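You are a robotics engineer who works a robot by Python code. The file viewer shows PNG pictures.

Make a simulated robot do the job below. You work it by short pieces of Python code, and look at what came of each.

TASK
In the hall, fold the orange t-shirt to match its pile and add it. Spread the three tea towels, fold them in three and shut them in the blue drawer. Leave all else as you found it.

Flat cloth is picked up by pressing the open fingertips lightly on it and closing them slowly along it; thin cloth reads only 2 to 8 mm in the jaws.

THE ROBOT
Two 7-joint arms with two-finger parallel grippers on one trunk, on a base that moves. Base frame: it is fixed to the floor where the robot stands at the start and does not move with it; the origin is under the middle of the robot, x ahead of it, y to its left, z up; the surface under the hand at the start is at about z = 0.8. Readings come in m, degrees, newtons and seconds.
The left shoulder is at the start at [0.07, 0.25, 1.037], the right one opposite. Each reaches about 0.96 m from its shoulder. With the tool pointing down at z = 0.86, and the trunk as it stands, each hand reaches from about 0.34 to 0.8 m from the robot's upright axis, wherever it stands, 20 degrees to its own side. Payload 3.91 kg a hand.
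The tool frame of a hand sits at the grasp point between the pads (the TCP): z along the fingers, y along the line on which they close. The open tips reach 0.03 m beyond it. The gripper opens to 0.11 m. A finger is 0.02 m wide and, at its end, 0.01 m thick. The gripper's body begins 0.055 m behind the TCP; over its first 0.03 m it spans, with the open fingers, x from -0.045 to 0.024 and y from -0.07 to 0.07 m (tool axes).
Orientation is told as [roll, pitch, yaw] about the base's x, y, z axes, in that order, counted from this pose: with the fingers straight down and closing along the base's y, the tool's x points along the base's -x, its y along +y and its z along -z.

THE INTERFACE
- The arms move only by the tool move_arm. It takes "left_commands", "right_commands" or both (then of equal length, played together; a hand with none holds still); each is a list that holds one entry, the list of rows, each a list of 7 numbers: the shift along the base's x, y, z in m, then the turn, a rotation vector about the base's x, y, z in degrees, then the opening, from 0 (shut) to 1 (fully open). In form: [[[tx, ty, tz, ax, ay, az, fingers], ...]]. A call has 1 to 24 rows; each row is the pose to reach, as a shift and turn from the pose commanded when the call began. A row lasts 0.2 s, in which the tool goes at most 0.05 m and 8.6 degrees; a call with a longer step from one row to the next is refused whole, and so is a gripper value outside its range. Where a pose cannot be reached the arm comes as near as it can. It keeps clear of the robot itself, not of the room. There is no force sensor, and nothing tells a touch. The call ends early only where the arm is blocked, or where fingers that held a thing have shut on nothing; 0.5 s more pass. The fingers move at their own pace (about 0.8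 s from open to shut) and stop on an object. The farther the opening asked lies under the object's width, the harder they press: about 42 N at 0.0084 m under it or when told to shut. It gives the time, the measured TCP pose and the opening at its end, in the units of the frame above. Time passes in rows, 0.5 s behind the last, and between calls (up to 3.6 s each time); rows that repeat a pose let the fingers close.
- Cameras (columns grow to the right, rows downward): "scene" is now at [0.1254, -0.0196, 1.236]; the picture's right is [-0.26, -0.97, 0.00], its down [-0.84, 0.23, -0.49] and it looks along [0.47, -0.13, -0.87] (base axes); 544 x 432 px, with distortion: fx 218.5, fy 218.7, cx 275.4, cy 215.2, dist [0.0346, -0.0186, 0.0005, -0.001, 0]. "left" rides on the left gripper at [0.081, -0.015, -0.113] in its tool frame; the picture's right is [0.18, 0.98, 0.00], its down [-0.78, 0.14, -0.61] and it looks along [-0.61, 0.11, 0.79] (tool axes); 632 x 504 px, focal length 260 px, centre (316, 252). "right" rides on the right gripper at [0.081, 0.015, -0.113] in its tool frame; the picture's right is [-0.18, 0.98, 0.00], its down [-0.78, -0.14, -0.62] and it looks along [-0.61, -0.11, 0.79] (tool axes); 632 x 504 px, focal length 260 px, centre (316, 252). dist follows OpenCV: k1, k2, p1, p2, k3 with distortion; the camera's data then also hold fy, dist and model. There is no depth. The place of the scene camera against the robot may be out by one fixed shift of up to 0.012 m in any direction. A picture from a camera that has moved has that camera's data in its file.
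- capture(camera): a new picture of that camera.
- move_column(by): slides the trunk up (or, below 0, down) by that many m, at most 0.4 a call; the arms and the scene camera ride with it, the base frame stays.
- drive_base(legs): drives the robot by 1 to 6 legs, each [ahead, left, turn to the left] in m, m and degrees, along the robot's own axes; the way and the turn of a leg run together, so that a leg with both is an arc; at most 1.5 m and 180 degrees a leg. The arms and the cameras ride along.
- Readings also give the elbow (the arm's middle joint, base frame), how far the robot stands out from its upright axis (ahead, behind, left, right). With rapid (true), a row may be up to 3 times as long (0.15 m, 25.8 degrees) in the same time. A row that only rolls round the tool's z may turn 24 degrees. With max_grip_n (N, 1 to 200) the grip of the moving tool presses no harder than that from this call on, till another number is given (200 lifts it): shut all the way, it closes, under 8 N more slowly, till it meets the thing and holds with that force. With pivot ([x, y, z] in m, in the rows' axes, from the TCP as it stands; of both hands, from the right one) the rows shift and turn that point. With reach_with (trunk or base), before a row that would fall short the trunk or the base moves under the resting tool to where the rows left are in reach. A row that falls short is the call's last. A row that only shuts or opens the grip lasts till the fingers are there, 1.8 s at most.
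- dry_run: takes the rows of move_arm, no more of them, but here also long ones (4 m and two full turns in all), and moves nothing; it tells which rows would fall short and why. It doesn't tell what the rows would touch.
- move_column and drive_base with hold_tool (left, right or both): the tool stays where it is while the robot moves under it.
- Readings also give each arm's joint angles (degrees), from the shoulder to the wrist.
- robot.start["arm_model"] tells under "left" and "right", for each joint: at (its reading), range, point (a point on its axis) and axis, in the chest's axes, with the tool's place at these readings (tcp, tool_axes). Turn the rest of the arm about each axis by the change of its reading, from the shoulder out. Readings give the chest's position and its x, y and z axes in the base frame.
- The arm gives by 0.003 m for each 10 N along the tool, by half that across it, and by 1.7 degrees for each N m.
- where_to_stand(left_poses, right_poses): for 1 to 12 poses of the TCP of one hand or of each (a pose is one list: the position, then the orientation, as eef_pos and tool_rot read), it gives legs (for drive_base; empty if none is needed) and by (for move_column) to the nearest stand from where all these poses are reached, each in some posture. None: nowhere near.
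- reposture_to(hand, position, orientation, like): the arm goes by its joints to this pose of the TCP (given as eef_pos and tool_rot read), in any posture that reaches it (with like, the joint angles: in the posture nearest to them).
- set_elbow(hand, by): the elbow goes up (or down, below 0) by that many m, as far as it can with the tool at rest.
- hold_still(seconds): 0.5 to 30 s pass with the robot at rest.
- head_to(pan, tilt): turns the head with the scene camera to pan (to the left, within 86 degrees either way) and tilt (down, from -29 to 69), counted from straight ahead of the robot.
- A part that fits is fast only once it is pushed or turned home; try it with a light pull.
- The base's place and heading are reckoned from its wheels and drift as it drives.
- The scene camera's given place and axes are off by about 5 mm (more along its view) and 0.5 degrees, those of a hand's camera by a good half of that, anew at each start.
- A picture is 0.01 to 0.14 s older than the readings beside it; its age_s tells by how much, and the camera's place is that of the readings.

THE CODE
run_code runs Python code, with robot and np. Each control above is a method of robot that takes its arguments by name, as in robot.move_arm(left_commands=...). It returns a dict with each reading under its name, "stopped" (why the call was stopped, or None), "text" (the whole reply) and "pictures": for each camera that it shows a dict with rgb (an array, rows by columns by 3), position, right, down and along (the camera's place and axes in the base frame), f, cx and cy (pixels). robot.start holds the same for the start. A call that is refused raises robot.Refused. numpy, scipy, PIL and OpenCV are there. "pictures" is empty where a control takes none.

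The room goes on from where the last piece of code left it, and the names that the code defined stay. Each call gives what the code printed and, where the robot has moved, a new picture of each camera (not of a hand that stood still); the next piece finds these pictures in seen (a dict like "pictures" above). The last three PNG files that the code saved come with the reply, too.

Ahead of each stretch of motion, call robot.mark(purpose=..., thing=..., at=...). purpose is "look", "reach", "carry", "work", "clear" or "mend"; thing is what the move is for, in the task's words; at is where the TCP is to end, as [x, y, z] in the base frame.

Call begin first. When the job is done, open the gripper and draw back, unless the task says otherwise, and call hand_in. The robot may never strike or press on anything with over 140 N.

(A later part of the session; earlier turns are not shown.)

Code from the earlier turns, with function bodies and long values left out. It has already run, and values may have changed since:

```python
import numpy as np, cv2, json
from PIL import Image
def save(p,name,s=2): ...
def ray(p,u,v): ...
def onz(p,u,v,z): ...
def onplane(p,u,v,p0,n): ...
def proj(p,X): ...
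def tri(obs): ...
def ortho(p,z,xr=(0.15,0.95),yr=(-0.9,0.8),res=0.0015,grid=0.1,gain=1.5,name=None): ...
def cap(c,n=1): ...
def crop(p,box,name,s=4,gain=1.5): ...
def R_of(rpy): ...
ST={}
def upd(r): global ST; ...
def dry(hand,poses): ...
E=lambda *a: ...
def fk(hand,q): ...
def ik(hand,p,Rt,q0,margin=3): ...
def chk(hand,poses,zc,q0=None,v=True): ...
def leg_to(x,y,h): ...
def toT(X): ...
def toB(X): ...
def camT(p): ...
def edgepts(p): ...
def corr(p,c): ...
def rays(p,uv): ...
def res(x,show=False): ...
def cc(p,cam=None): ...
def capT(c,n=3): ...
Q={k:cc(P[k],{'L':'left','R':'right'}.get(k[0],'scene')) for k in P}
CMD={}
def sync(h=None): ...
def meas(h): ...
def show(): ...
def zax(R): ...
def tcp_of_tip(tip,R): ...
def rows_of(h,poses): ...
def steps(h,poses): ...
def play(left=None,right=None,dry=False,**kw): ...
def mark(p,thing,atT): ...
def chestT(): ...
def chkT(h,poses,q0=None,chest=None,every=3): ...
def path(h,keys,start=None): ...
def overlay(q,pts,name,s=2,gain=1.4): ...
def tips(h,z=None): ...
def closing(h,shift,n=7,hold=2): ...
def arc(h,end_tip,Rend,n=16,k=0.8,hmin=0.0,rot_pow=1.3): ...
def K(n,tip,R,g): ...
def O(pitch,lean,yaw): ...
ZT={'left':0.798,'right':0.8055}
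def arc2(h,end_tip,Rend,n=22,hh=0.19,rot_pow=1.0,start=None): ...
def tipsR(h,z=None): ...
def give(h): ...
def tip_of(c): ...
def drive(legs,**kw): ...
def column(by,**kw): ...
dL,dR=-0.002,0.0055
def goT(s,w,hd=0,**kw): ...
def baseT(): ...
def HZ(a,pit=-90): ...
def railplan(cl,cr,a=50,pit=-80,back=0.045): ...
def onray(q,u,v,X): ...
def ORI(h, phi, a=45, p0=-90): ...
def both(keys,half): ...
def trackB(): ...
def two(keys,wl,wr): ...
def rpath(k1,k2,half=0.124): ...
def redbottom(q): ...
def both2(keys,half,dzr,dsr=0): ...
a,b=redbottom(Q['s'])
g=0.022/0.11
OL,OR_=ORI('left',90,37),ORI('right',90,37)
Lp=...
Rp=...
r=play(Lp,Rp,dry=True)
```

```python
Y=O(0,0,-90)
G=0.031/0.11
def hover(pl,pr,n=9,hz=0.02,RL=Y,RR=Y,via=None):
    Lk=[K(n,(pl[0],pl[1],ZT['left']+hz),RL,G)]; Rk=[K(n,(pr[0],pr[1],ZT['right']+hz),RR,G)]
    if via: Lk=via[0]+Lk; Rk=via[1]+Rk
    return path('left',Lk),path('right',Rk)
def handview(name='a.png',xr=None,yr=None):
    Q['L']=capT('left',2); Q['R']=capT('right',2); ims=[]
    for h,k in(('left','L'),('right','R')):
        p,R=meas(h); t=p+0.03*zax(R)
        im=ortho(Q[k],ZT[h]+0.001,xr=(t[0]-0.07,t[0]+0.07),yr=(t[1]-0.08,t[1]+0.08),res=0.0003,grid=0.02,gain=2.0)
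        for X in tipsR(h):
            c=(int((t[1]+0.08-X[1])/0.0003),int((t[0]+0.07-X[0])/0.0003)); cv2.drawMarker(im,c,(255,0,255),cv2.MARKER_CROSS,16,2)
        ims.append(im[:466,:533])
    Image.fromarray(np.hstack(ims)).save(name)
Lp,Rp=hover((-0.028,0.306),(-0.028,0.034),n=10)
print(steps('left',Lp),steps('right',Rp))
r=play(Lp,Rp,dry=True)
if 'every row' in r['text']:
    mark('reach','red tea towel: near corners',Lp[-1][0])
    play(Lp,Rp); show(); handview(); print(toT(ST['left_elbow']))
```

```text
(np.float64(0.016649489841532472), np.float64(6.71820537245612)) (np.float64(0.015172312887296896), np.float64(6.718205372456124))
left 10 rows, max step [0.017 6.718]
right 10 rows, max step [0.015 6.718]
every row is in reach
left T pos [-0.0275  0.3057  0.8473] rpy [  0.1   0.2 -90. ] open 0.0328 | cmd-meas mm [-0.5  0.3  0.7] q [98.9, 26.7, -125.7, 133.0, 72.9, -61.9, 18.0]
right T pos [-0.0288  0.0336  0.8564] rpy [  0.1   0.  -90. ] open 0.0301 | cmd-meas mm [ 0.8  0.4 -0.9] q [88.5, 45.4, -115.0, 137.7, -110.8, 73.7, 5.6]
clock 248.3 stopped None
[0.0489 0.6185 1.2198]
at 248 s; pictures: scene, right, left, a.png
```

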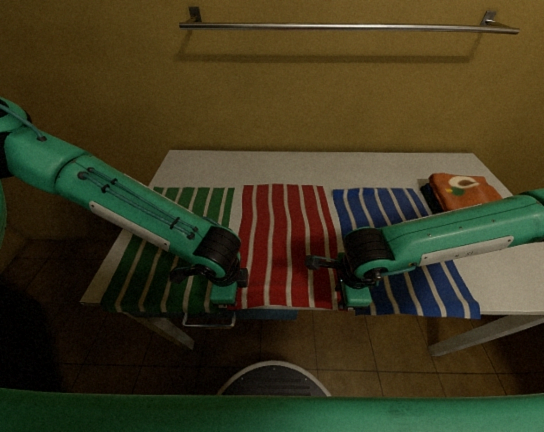

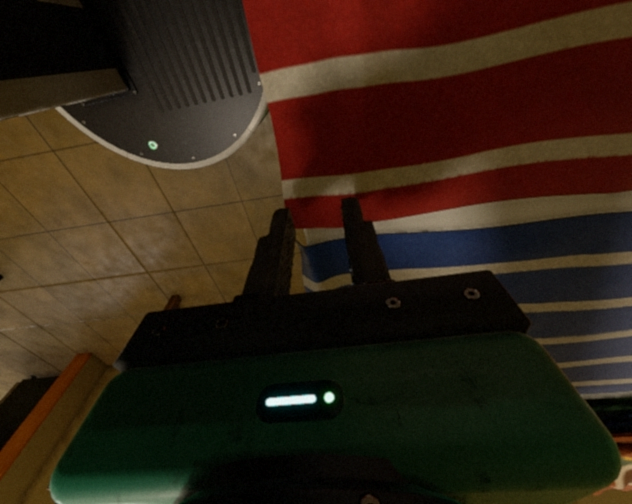

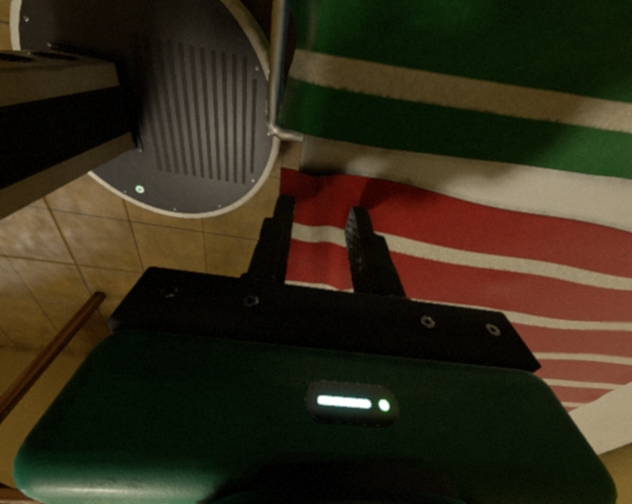

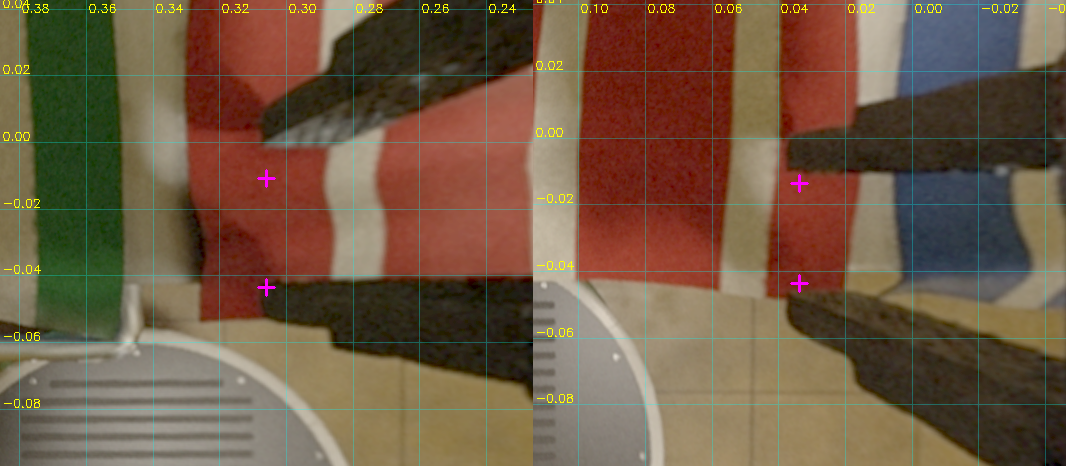

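```python
def press_pinch(pl,pr,shift,RL=Y,RR=Y,dz=-0.004,n=6):
    Lp=path('left',[K(3,(pl[0],pl[1],ZT['left']+dz),RL,CMD['left'][2])]); Rp=path('right',[K(3,(pr[0],pr[1],ZT['right']+dz),RR,CMD['right'][2])])
    play(Lp,Rp); gv={h:give(h) for h in CMD}; print('give',gv)
    out={}
    for h in CMD:
        p,R,g=CMD[h]; p=p+[0,0,np.clip(gv[h]-3.5,-3,3)/1000]
        sh=np.array([shift,0,0]); out[h]=[(p,R,g)]+[(p+sh*(i+1)/n,R,g*(1-(i+1)/n)) for i in range(n)]; out[h].append(out[h][-1])
    if min(gv.values())>1.5: out={h:v[1:] for h,v in out.items()}
    play(out['left'],out['right']); show()
mark('work','red tea towel: fold the near third',(0.2,0.31,0.84))
press_pinch((-0.0246,0.309),(-0.024,0.037),0.013)
```

```text
give {'left': 4.4000000000000705, 'right': 2.4000000000000687}
left T pos [-0.0126  0.3088  0.8285] rpy [  0.1  -0.3 -90.1] open 0.0022 | cmd-meas mm [ 1.   0.2 -3.6] q [96.8, 27.3, -127.0, 129.6, 71.4, -60.2, 15.0]
right T pos [-0.0131  0.0371  0.8339] rpy [  0.    0.3 -89.7] open 0.0022 | cmd-meas mm [ 2.1 -0.1 -3.5] q [86.5, 44.2, -116.1, 133.3, -112.4, 71.2, 3.2]
clock 251.1 stopped None
at 251 s; pictures: scene, right, left
```

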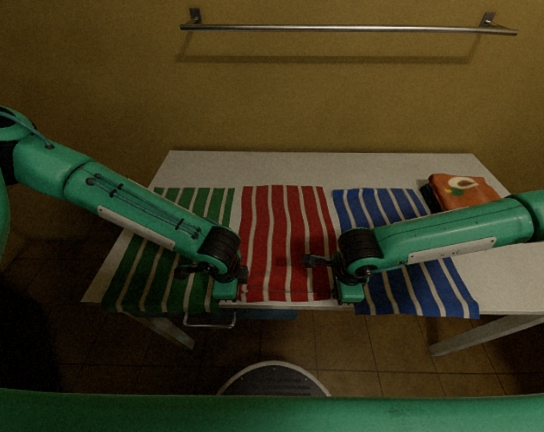

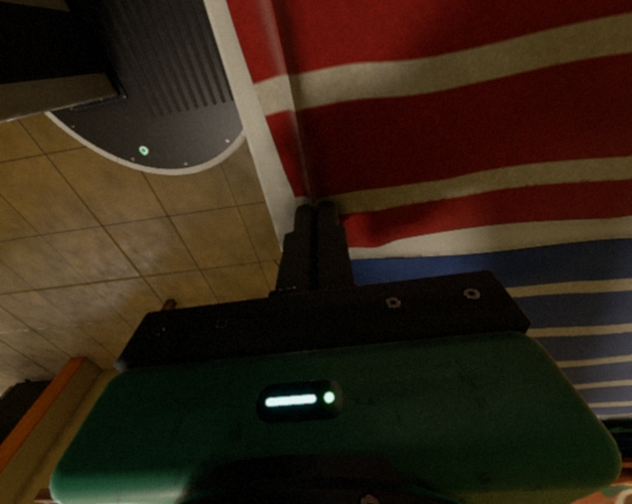

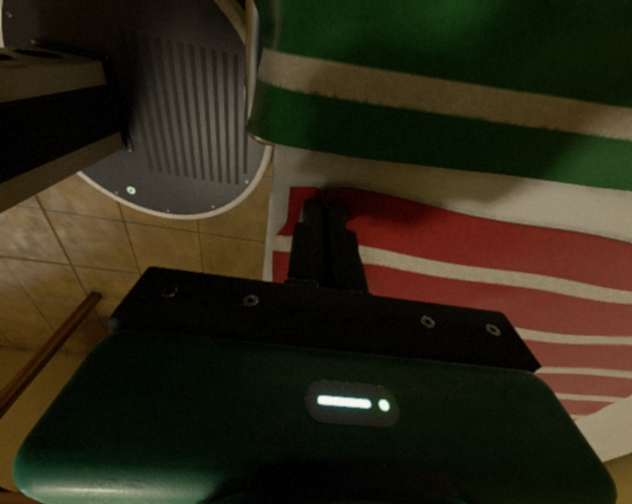

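```python
def foldarc(sl,wl,sr,wr,pitch,hh=0.095,n=13,zend=0.014,RLe=None,RRe=None):
    La=arc2('left',(sl,wl,ZT['left']+zend),RLe or O(pitch,0,-90),n=n,hh=hh,rot_pow=1.2); Ra=arc2('right',(sr,wr,ZT['right']+zend),RRe or O(pitch,0,-90),n=n,hh=hh,rot_pow=1.2)
    return La,Ra
La,Ra=foldarc(0.206,0.306,0.206,0.033,36)
r=play(La,Ra,dry=True)
if 'every row' in r['text']:
    play(La,Ra); show()
    Q['s']=capT('scene'); ortho(Q['s'],0.804,xr=(-0.1,0.5),yr=(-0.1,0.45),res=0.0008,grid=0.05,name='c.png',gain=1.8);
```

```text
left 13 rows, max step [0.028 3.297]
right 13 rows, max step [0.028 3.297]
every row is in reach
left T pos [0.2242 0.3058 0.8353] rpy [-36.    0.1 -90. ] open 0.002 | cmd-meas mm [-0.6  0.2  1. ] q [86.7, 14.0, -115.3, 61.0, 124.8, -92.3, -49.5]
right T pos [0.2246 0.0329 0.8443] rpy [-35.9  -0.1 -90.1] open 0.0022 | cmd-meas mm [-1.   0.1 -0.5] q [84.0, 23.4, -107.1, 65.6, -63.6, 97.1, -50.0]
clock 254.8 stopped None
at 256 s; pictures: scene, right, left, c.png
```

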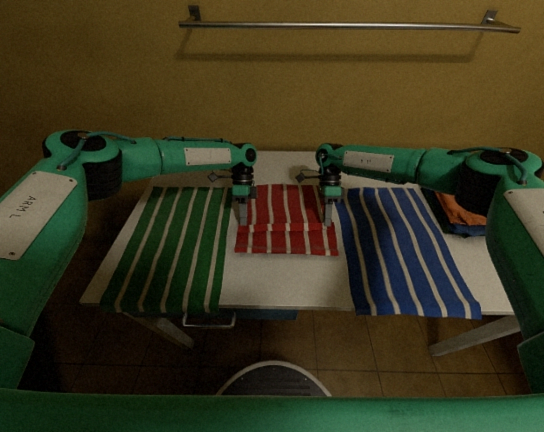

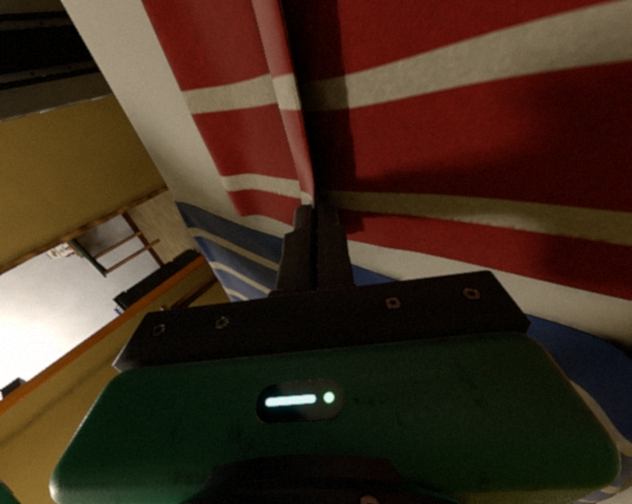

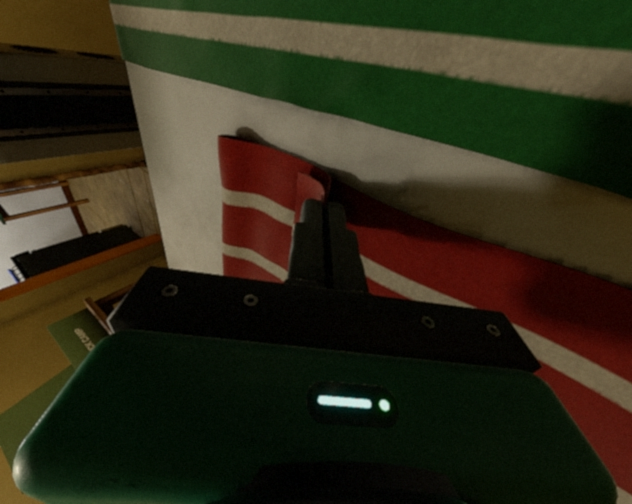

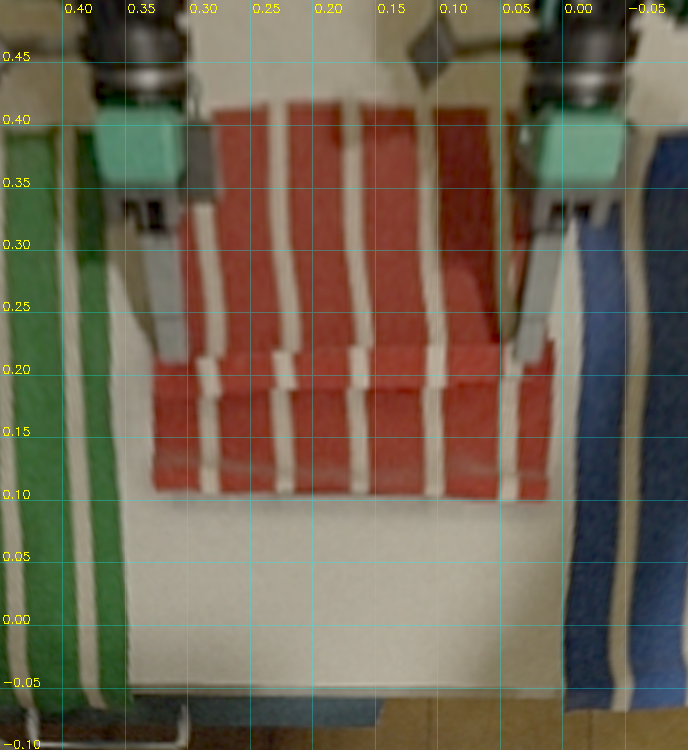

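```python
g=0.03/0.11
Lp=path('left',[K(3,(0.212,0.306,ZT['left']+0.017),O(33,0,-90),g)]); Rp=path('right',[K(3,(0.212,0.033,ZT['right']+0.016),O(33,0,-90),g)])
mark('clear','red tea towel: let go and smooth the edge',(0.26,0.306,0.84))
play(Lp,Rp)
Q['s']=capT('scene'); ortho(Q['s'],0.804,xr=(0.05,0.45),yr=(-0.1,0.45),res=0.0008,grid=0.05,name='c.png',gain=1.8);
```

```text
at 257 s; pictures: scene, right, left, c.png
```

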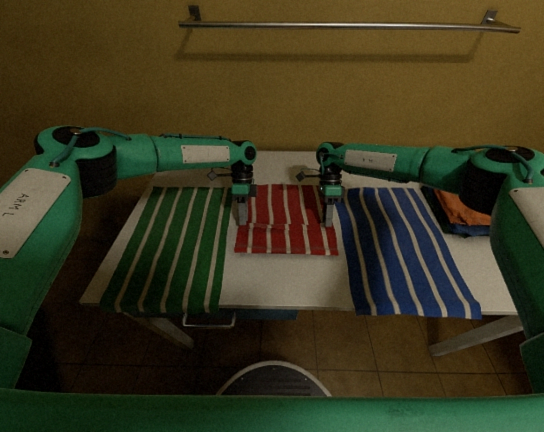

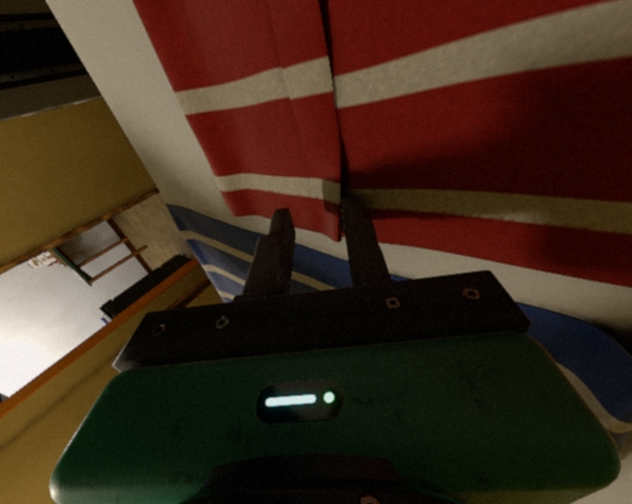

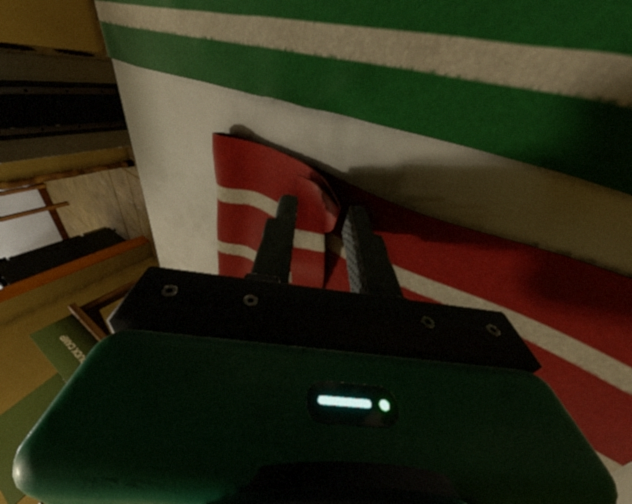

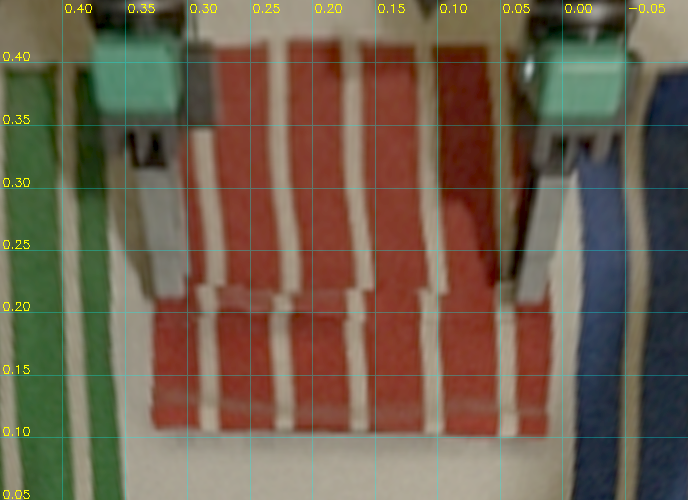

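```python
ZS={'left':0.7985,'right':0.8040}
def sweep(h,w,s0,s1,g=0.03,hz=0.0035,n0=6,n1=5,tilt=6):
    sg=np.sign(s1-s0); R=O(-tilt*sg,0,-90); off=sg*g/2; dz=g/2*np.sin(np.radians(tilt))+0.001
    # s0,s1: places of the trailing finger's inner face
    return [K(n0-1,(s0+off,w,ZS[h]+hz+dz+0.006),O(0,0,-90),g/0.11),K(1,(s0+off,w,ZS[h]+hz+dz),R,g/0.11),K(n1,(s1+off,w,ZS[h]+hz+dz),R,g/0.11)]
Lp=path('left',sweep('left',0.30,0.186,0.262)); Rp=path('right',sweep('right',0.042,0.186,0.262))
print(steps('left',Lp))
play(Lp,Rp); show()
Q['s']=capT('scene'); ortho(Q['s'],0.804,xr=(0.05,0.45),yr=(-0.1,0.45),res=0.0008,grid=0.05,name='c.png',gain=1.8);
```

```text
(np.float64(0.021401599999999993), np.float64(6.600000000000006))
left T pos [0.2739 0.3002 0.8345] rpy [  6.1   0.3 -90.1] open 0.0301 | cmd-meas mm [-0.  -0.2 -0.1] q [96.5, 19.1, -123.2, 83.8, 94.1, -57.3, -26.9]
right T pos [0.2731 0.0418 0.8395] rpy [  6.   -0.1 -90.1] open 0.0302 | cmd-meas mm [0.7 0.2 0.4] q [89.6, 30.7, -111.0, 87.5, -95.2, 65.5, -30.9]
clock 259.8 stopped None
at 260 s; pictures: scene, right, left, c.png
```

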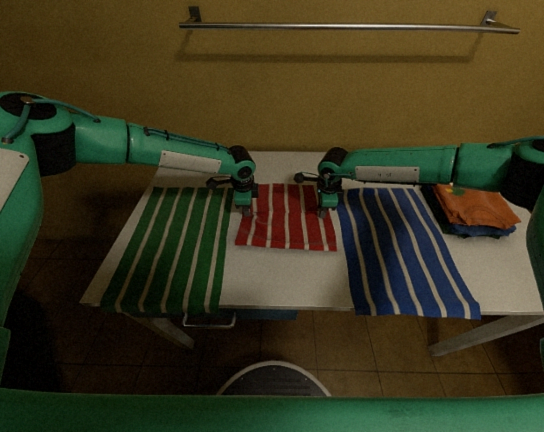

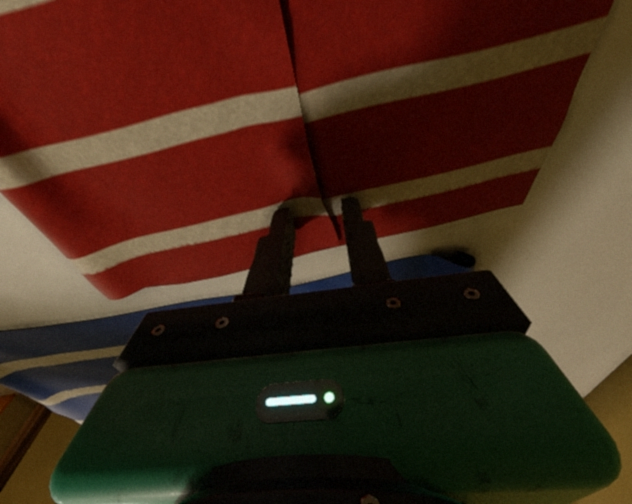

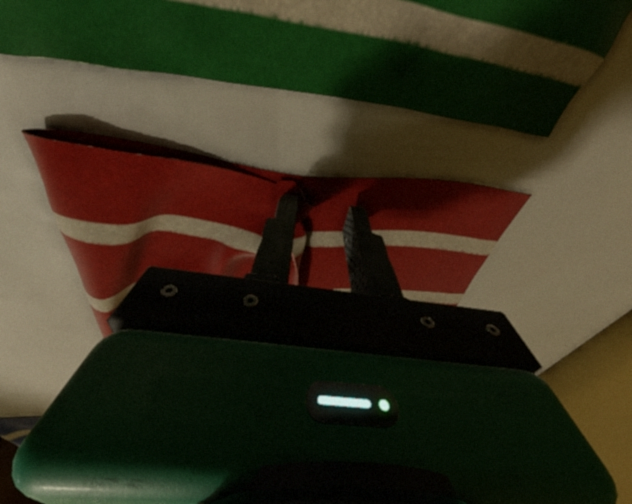

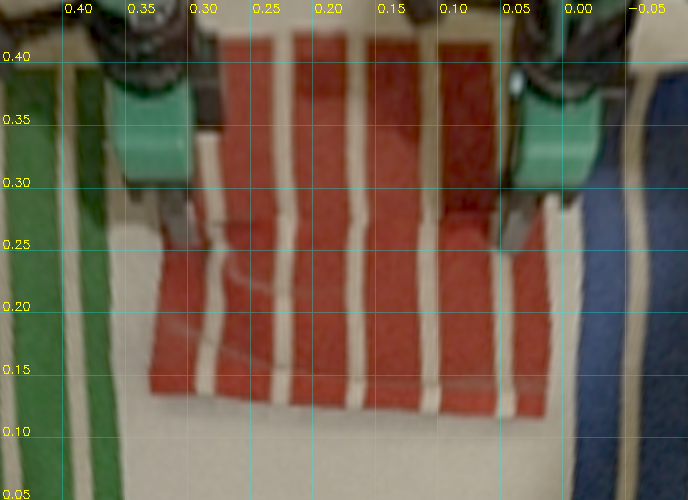

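```python
tl=tip_of(CMD['left']); tr=tip_of(CMD['right']); R=CMD['left'][1]; g=CMD['left'][2]
Lp=path('left',[K(3,tl+[-0.028,0.002,0],R,g),K(3,tl+[-0.028,0.002,0.035],Y,g),K(3,(0.30,0.31,0.86),Y,G)])
Rp=path('right',[K(3,tr+[-0.016,0,0],R,g),K(3,tr+[-0.016,0,0.035],Y,g),K(3,(0.30,0.04,0.865),Y,G)])
mark('mend','red tea towel: set the flap back',Lp[-1][0])
play(Lp,Rp); show()
Q['s']=capT('scene'); ortho(Q['s'],0.804,xr=(0.05,0.45),yr=(-0.1,0.45),res=0.0008,grid=0.05,name='c.png',gain=1.8);
Q['L']=capT('left'); Q['R']=capT('right')
Image.fromarray(np.hstack([ortho(Q['L'],0.80,xr=(0.05,0.45),yr=(0.15,0.4),res=0.0007,grid=0.05,gain=1.8),ortho(Q['R'],0.806,xr=(0.05,0.45),yr=(-0.05,0.2),res=0.0007,grid=0.05,gain=1.8)])).save('a.png')
```

```text
left T pos [0.3004 0.3104 0.8905] rpy [  0.1   0.  -90.2] open 0.0301 | cmd-meas mm [-0.4 -0.4 -0.5] q [98.3, 19.3, -118.6, 76.4, 104.4, -67.0, -38.1]
right T pos [0.2988 0.0395 0.8951] rpy [ -0.1   0.1 -90. ] open 0.0302 | cmd-meas mm [ 1.2  0.5 -0.1] q [92.8, 28.5, -107.9, 79.6, -84.6, 74.0, -39.9]
clock 262.2 stopped None
at 262 s; pictures: scene, right, left, c.png, a.png
```

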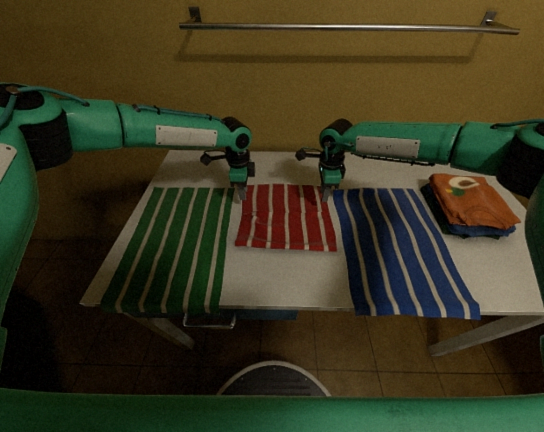

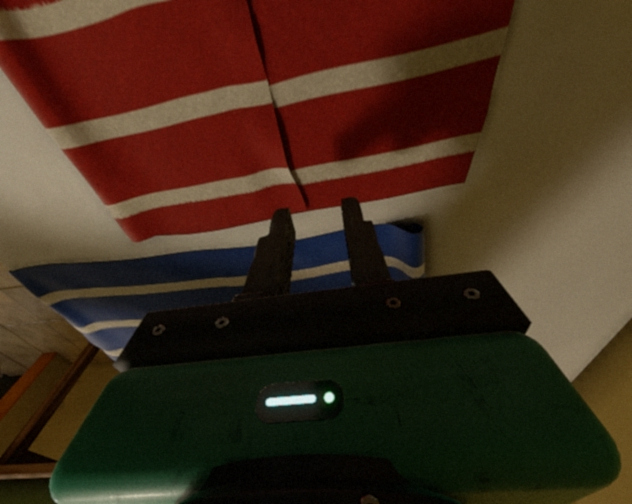

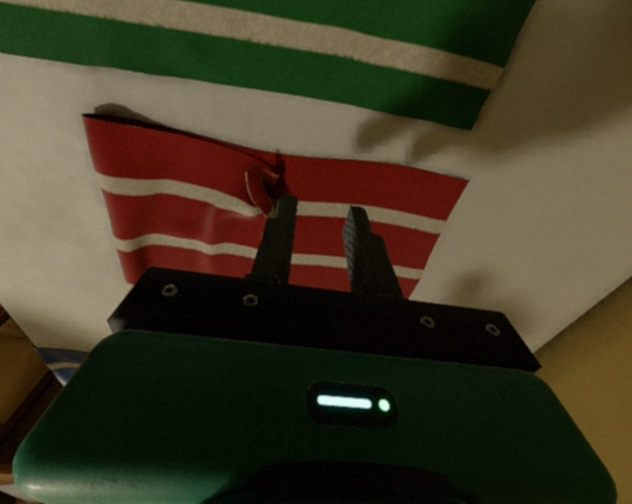

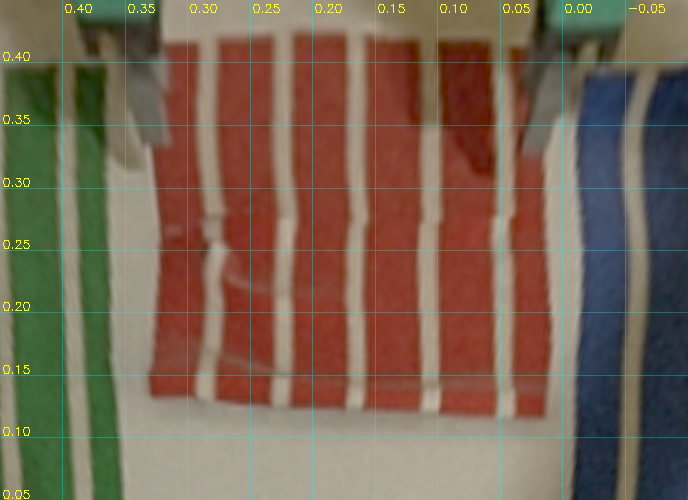

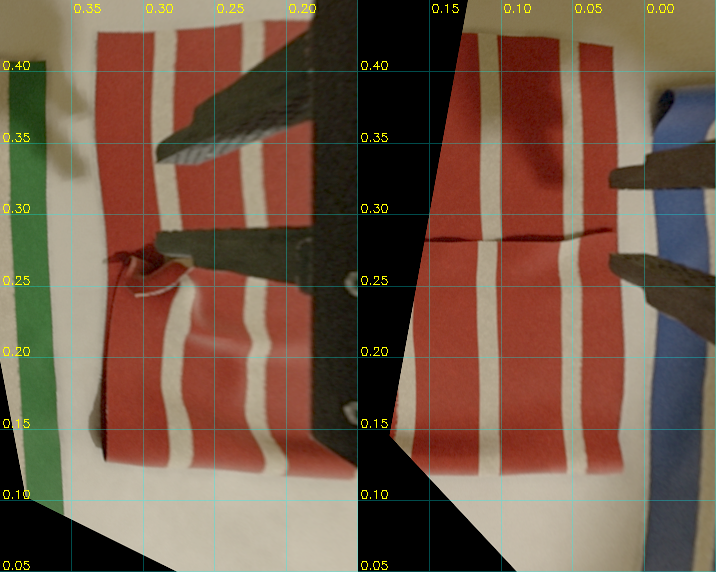

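```python
Q['L']=capT('left',5); Q['s']=capT('scene',6)
crop(Q['L'],(190,120,340,270),'a.png',7,gain=2.2); crop(Q['s'],(225,190,295,255),'b.png',12,gain=2)
```

```text
at 262 s; pictures: a.png, b.png
```

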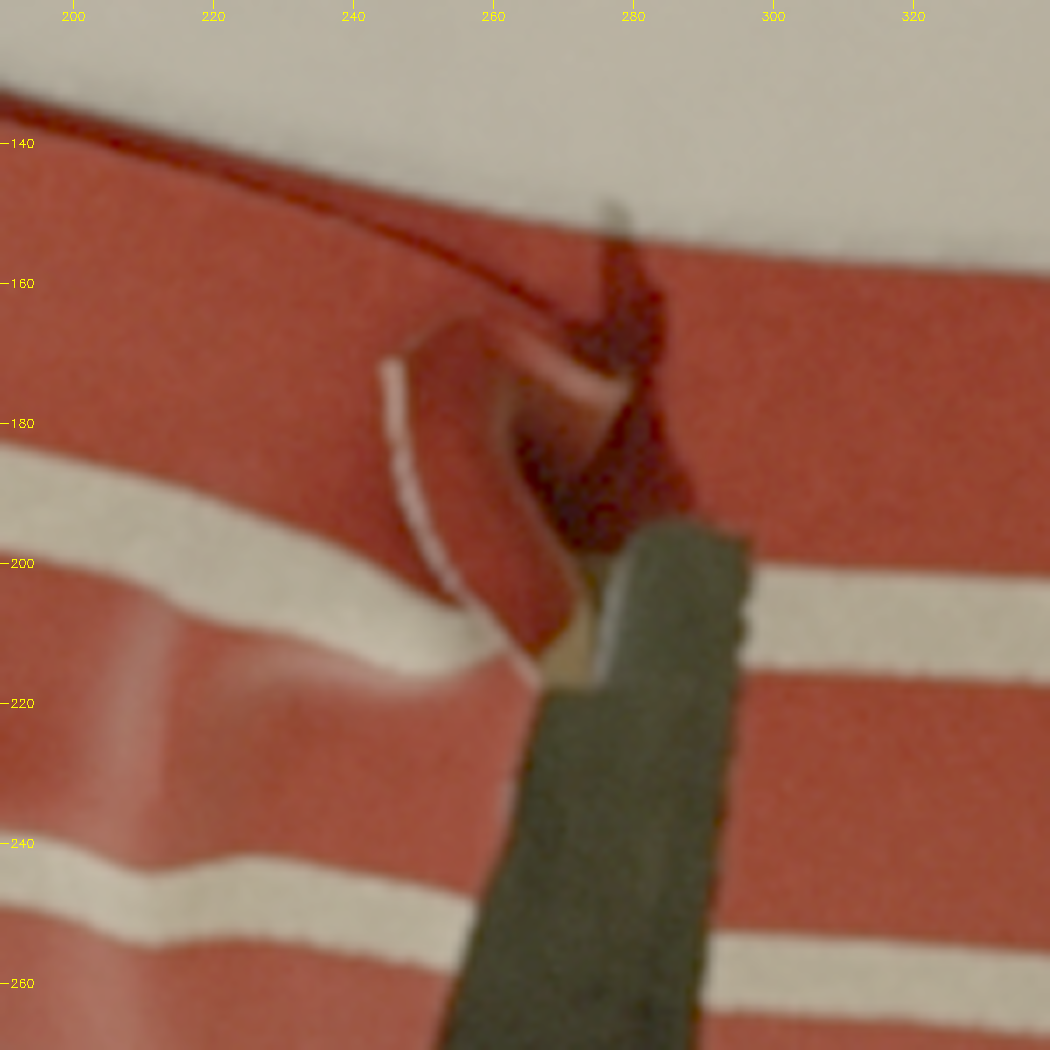

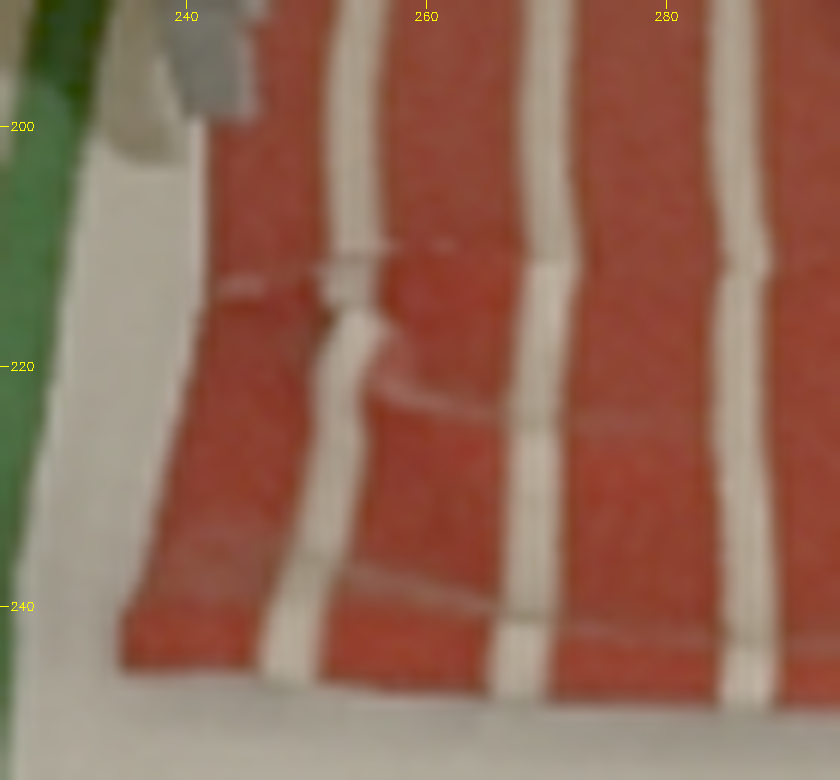

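```python
Xc,e=tri([(Q['L'],245,170),(Q['s'],242,214)]); print(Xc,e)
for z in(0.812,0.818,0.824): print([onz(Q['L'],*uv,z).round(3) for uv in[(245,170),(257,165),(250,195),(265,218),(278,175)]])
c=onz(Q['L'],253,182,0.818); print(c)
g=0.034/0.11
Lp=path('left',[K(4,(c[0],c[1],0.835),Y,g),K(3,(c[0],c[1],0.809),Y,g)])
mark('mend','red tea towel: crumpled corner of the flap',Lp[-1][0])
play(left=Lp); show()
```

```text
[0.2472 0.3164 0.8222] [0.00035603000860038073, 0.0003560300086004155]
[array([0.245, 0.312, 0.812]), array([0.254, 0.317, 0.812]), array([0.25 , 0.291, 0.812]), array([0.263, 0.272, 0.812]), array([0.271, 0.312, 0.812])]
[array([0.247, 0.314, 0.818]), array([0.255, 0.32 , 0.818]), array([0.251, 0.294, 0.818]), array([0.264, 0.275, 0.818]), array([0.271, 0.315, 0.818])]
[array([0.248, 0.317, 0.824]), array([0.256, 0.322, 0.824]), array([0.252, 0.298, 0.824]), array([0.264, 0.279, 0.824]), array([0.271, 0.317, 0.824])]
[0.2527 0.3059 0.818 ]
left T pos [0.253  0.3057 0.8386] rpy [  0.    0.  -90.1] open 0.0331 | cmd-meas mm [-0.3  0.1  0.4] q [96.0, 20.7, -121.4, 84.6, 99.1, -61.5, -30.2]
right T pos [0.299  0.0406 0.8954] rpy [  0.    0.1 -90. ] open 0.0302 | cmd-meas mm [ 1.  -0.6 -0.4] q [92.9, 28.5, -107.8, 79.7, -84.6, 74.1, -39.8]
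clock 264.0 stopped None
at 264 s; pictures: scene, left
```

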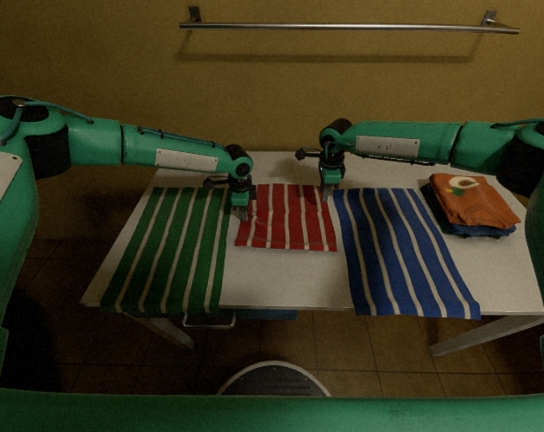

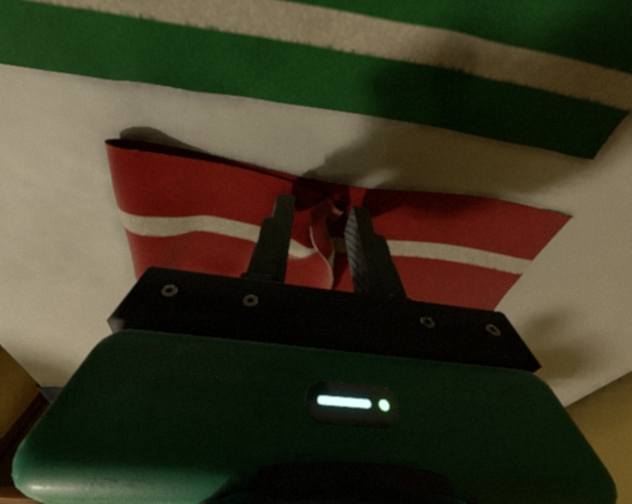

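```python
play(left=closing('left',(0,0,0),n=4,hold=1)); print(ST['left_opening'])
Lp=path('left',[K(3,(0.235,0.308,0.85),Y,0),K(5,(0.14,0.312,0.895),O(5,0,-90),0)])
play(left=Lp); show()
Q['s']=capT('scene'); ortho(Q['s'],0.804,xr=(0.0,0.45),yr=(-0.1,0.45),res=0.0008,grid=0.05,name='c.png',gain=1.8);
```

```text
0.0019
left T pos [0.1427 0.3131 0.9247] rpy [ -4.9  -0.1 -90. ] open 0.0019 | cmd-meas mm [-0.1 -1.1  0.2] q [107.1, 28.4, -120.5, 107.2, 103.7, -66.1, -19.4]
right T pos [0.2991 0.0405 0.8954] rpy [  0.    0.1 -90. ] open 0.0302 | cmd-meas mm [ 0.9 -0.5 -0.4] q [92.8, 28.5, -107.8, 79.5, -84.5, 74.1, -39.9]
clock 272.7 stopped None
at 273 s; pictures: scene, left, c.png
```

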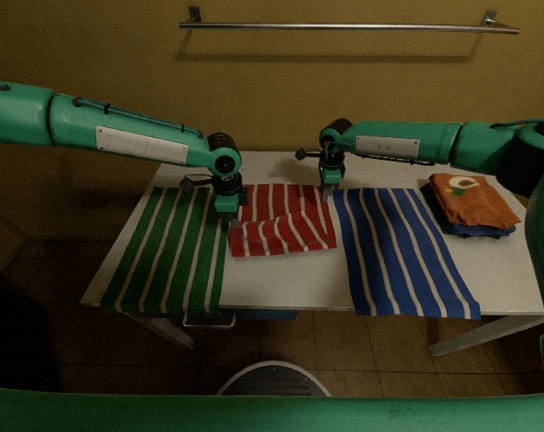

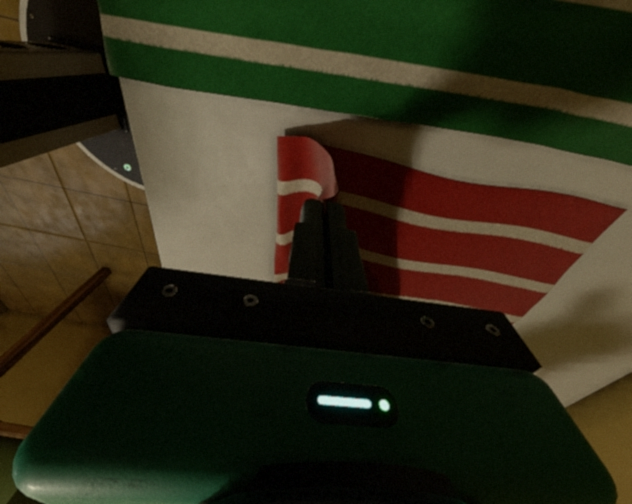

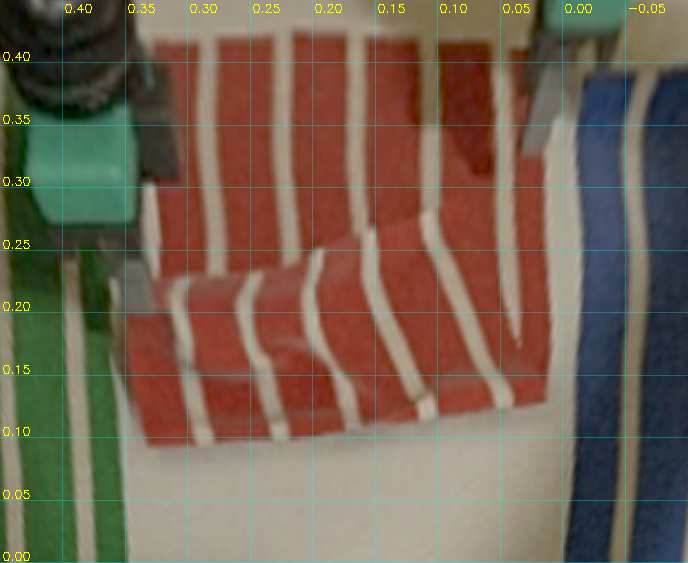

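```python
Q['R']=capT('right',4); Q['s']=capT('scene',6)
crop(Q['R'],(0,0,560,280),'a.png',2.2,gain=2.0); crop(Q['s'],(220,180,350,265),'b.png',8,gain=2)
```

```text
at 273 s; pictures: a.png, b.png
```

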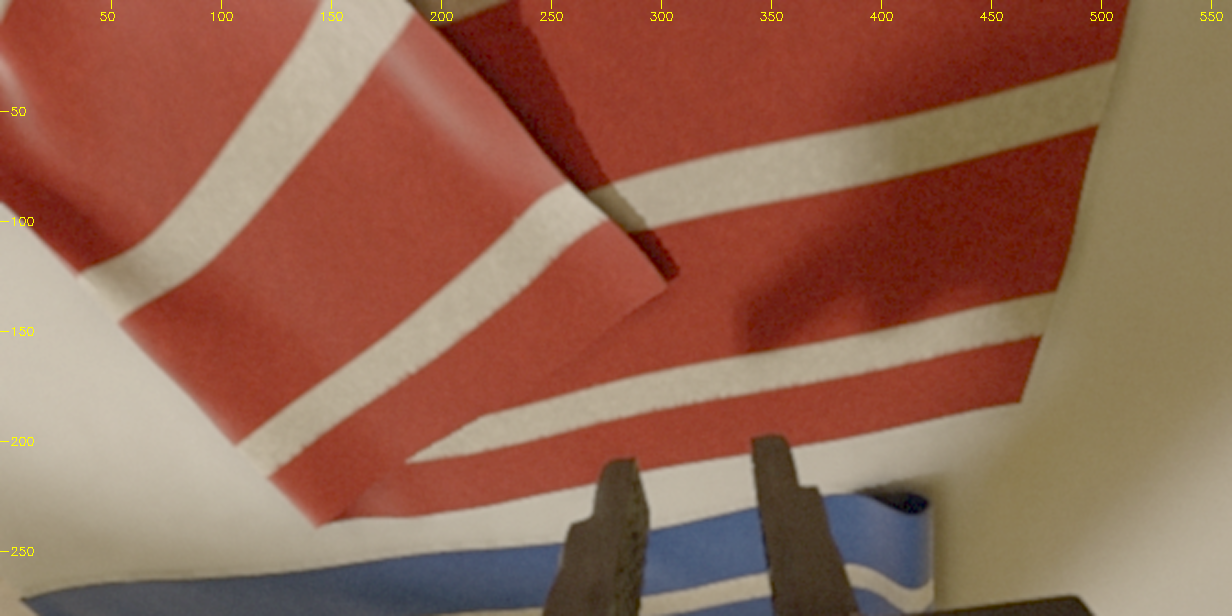

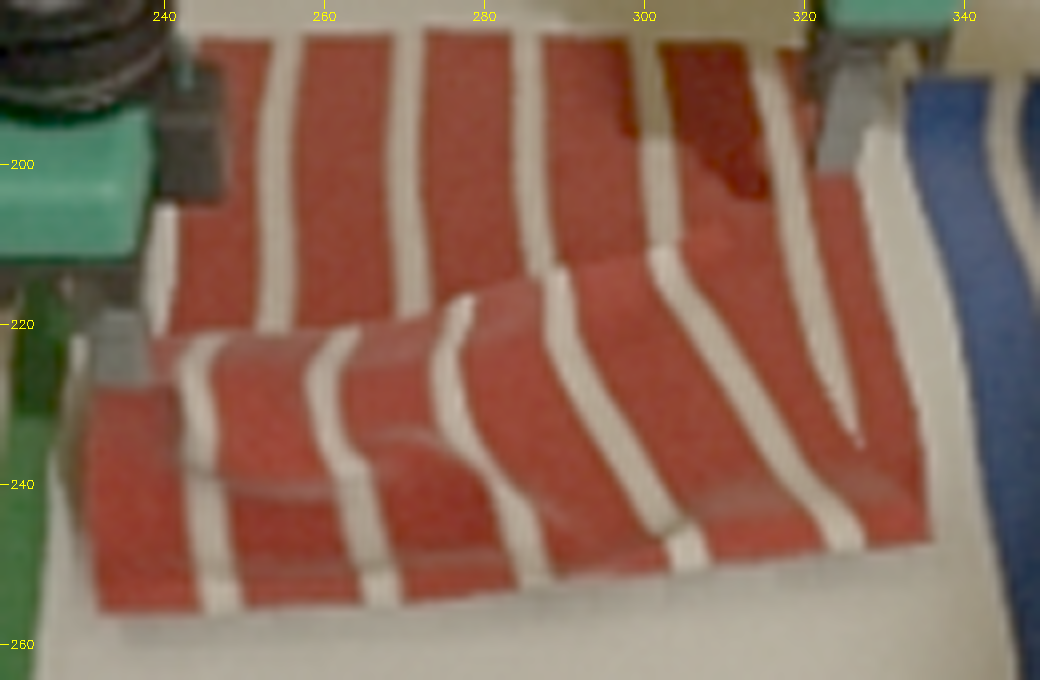

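```python
C0=onz(Q['R'],302,127,0.811); C1=onz(Q['R'],266,92,0.815); print(C0,C1,tri([(Q['R'],266,92),(Q['s'],302,210.5)]))
d=(C1-C0); d[2]=0; d/=np.linalg.norm(d); nn=np.array([d[1],-d[0],0]); print(nn)
yaw=np.degrees(np.arctan2(nn[1],nn[0]))-90
c=C0+d*0.022-nn*0.007; g=0.026/0.11; RG=E(0,0,yaw)
Rp=path('right',[K(5,(c[0],c[1],0.83),RG,g),K(3,(c[0],c[1],0.8062),RG,g)])
play(right=Rp); show()
Q['R']=capT('right',2); crop(Q['R'],(220,120,420,290),'a.png',5,gain=2.2)
```

```text
[0.2985 0.0862 0.811 ] [0.2808 0.1109 0.815 ] (array([0.2789, 0.1095, 0.8051]), [0.0006719584587908328, 0.0006719584587908323])
[0.812  0.5836 0.    ]
left T pos [0.1425 0.3128 0.9249] rpy [ -4.9  -0.1 -90. ] open 0.0019 | cmd-meas mm [ 0.1 -0.8 -0. ] q [107.1, 28.3, -120.5, 107.2, 103.8, -66.2, -19.4]
right T pos [0.2794 0.1    0.8365] rpy [ -0.3  -0.1 -54.3] open 0.0272 | cmd-meas mm [ 0.6 -0.1 -0.3] q [87.2, 22.2, -108.0, 78.5, -88.9, 70.9, -69.0]
clock 274.9 stopped None
at 275 s; pictures: scene, right, a.png
```

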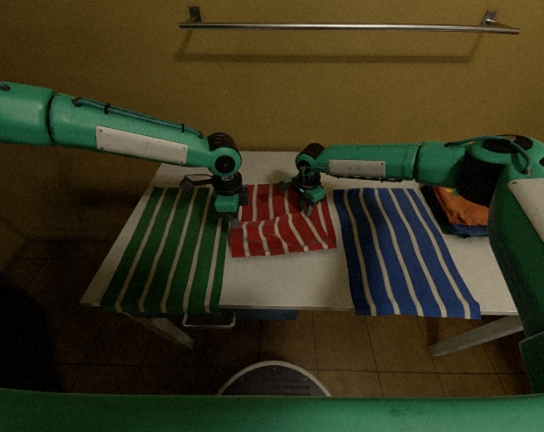

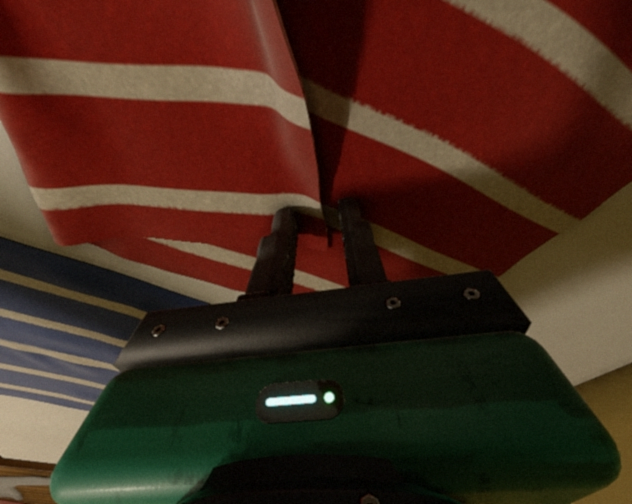

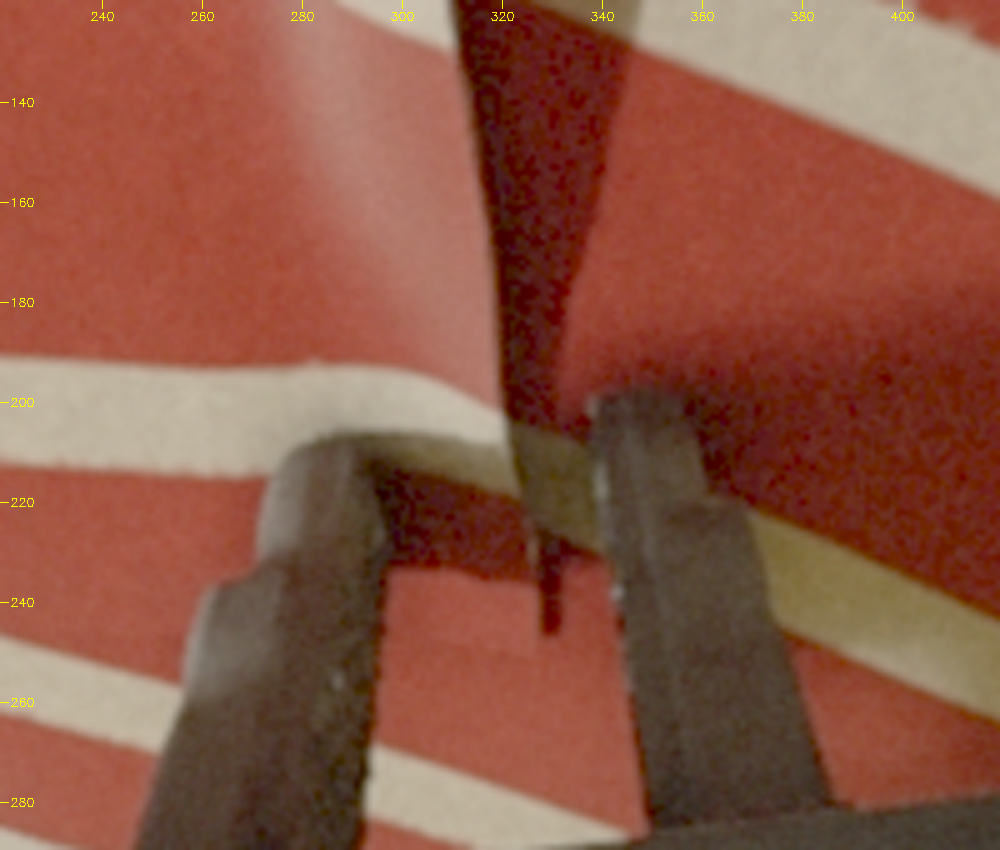

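```python
play(right=closing('right',(0,0,0),n=5,hold=1)); print(ST['right_opening'])
if ST['right_opening']>0.001:
    t=tip_of(CMD['right'])
    play(right=path('right',[K(4,t+[-0.02,-0.012,0.035],E(0,0,-68),0)])); show()
```

```text
0.0017
left T pos [0.1426 0.3128 0.9249] rpy [ -4.9  -0.1 -90. ] open 0.0019 | cmd-meas mm [-0.  -0.8 -0. ] q [107.0, 28.3, -120.6, 107.1, 103.7, -66.1, -19.5]
right T pos [0.2587 0.0883 0.8713] rpy [ -0.2   0.4 -68.1] open 0.0017 | cmd-meas mm [ 1.2 -0.3 -0.1] q [90.9, 26.1, -108.2, 85.6, -87.5, 72.1, -52.8]
clock 278.1 stopped None
at 278 s; pictures: scene, right
```

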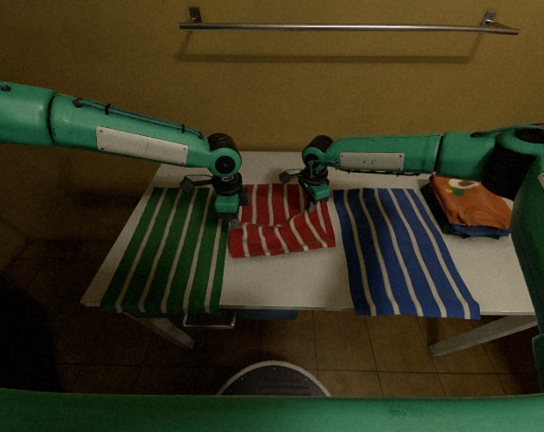

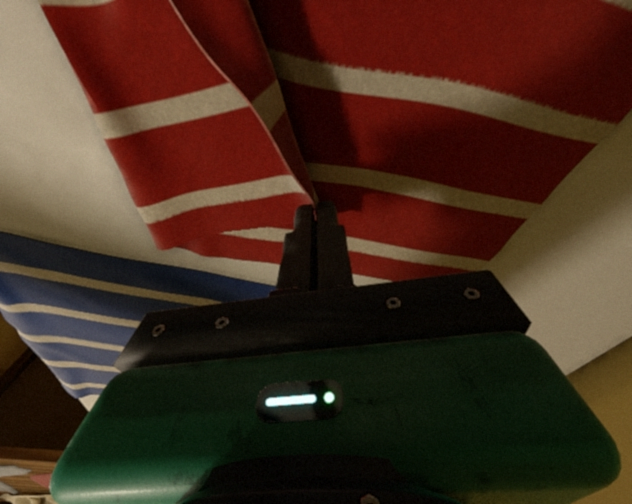

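```python
Lp=path('left',[K(8,(0.075,0.312,0.798+0.125),O(5,0,-90),0),K(5,(0.165,0.311,0.798+0.085),O(24,0,-90),0),K(5,(0.224,0.31,0.798+0.016),O(42,0,-90),0)])
Rp=path('right',[K(8,(0.075,0.042,0.804+0.128),O(5,0,-90),0),K(5,(0.168,0.041,0.804+0.087),O(24,0,-90),0),K(5,(0.228,0.04,0.804+0.016),O(42,0,-90),0)])
print([round(float(np.linalg.norm(tip_of(a)-tip_of(b))),3) for a,b in zip(Lp,Rp)])
r=play(Lp,Rp,dry=True)
if 'every row' in r['text']:
    mark('mend','red tea towel: lay the near third again',Lp[-1][0])
    play(Lp,Rp); show()
    Q['s']=capT('scene'); ortho(Q['s'],0.804,xr=(0.0,0.45),yr=(-0.1,0.45),res=0.0008,grid=0.05,name='c.png',gain=1.8);
```

```text
[0.258, 0.255, 0.254, 0.256, 0.259, 0.264, 0.268, 0.27, 0.27, 0.27, 0.27, 0.27, 0.27, 0.27, 0.27, 0.27, 0.27, 0.27]
left 18 rows, max step [0.028 3.8  ]
right 18 rows, max step [0.037 3.8  ]
every row is in reach
left T pos [0.2441 0.3102 0.8367] rpy [-42.   0. -90.] open 0.0019 | cmd-meas mm [ 0.  -0.2 -0.4] q [84.3, 9.1, -116.5, 48.1, 128.8, -100.5, -56.0]
right T pos [0.2474 0.0397 0.8427] rpy [-41.9   0.1 -90. ] open 0.0017 | cmd-meas mm [ 0.7  0.3 -0.4] q [82.3, 16.6, -108.6, 51.5, -59.6, 104.1, -56.6]
clock 282.2 stopped None
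at 282 s; pictures: scene, right, left, c.png
```

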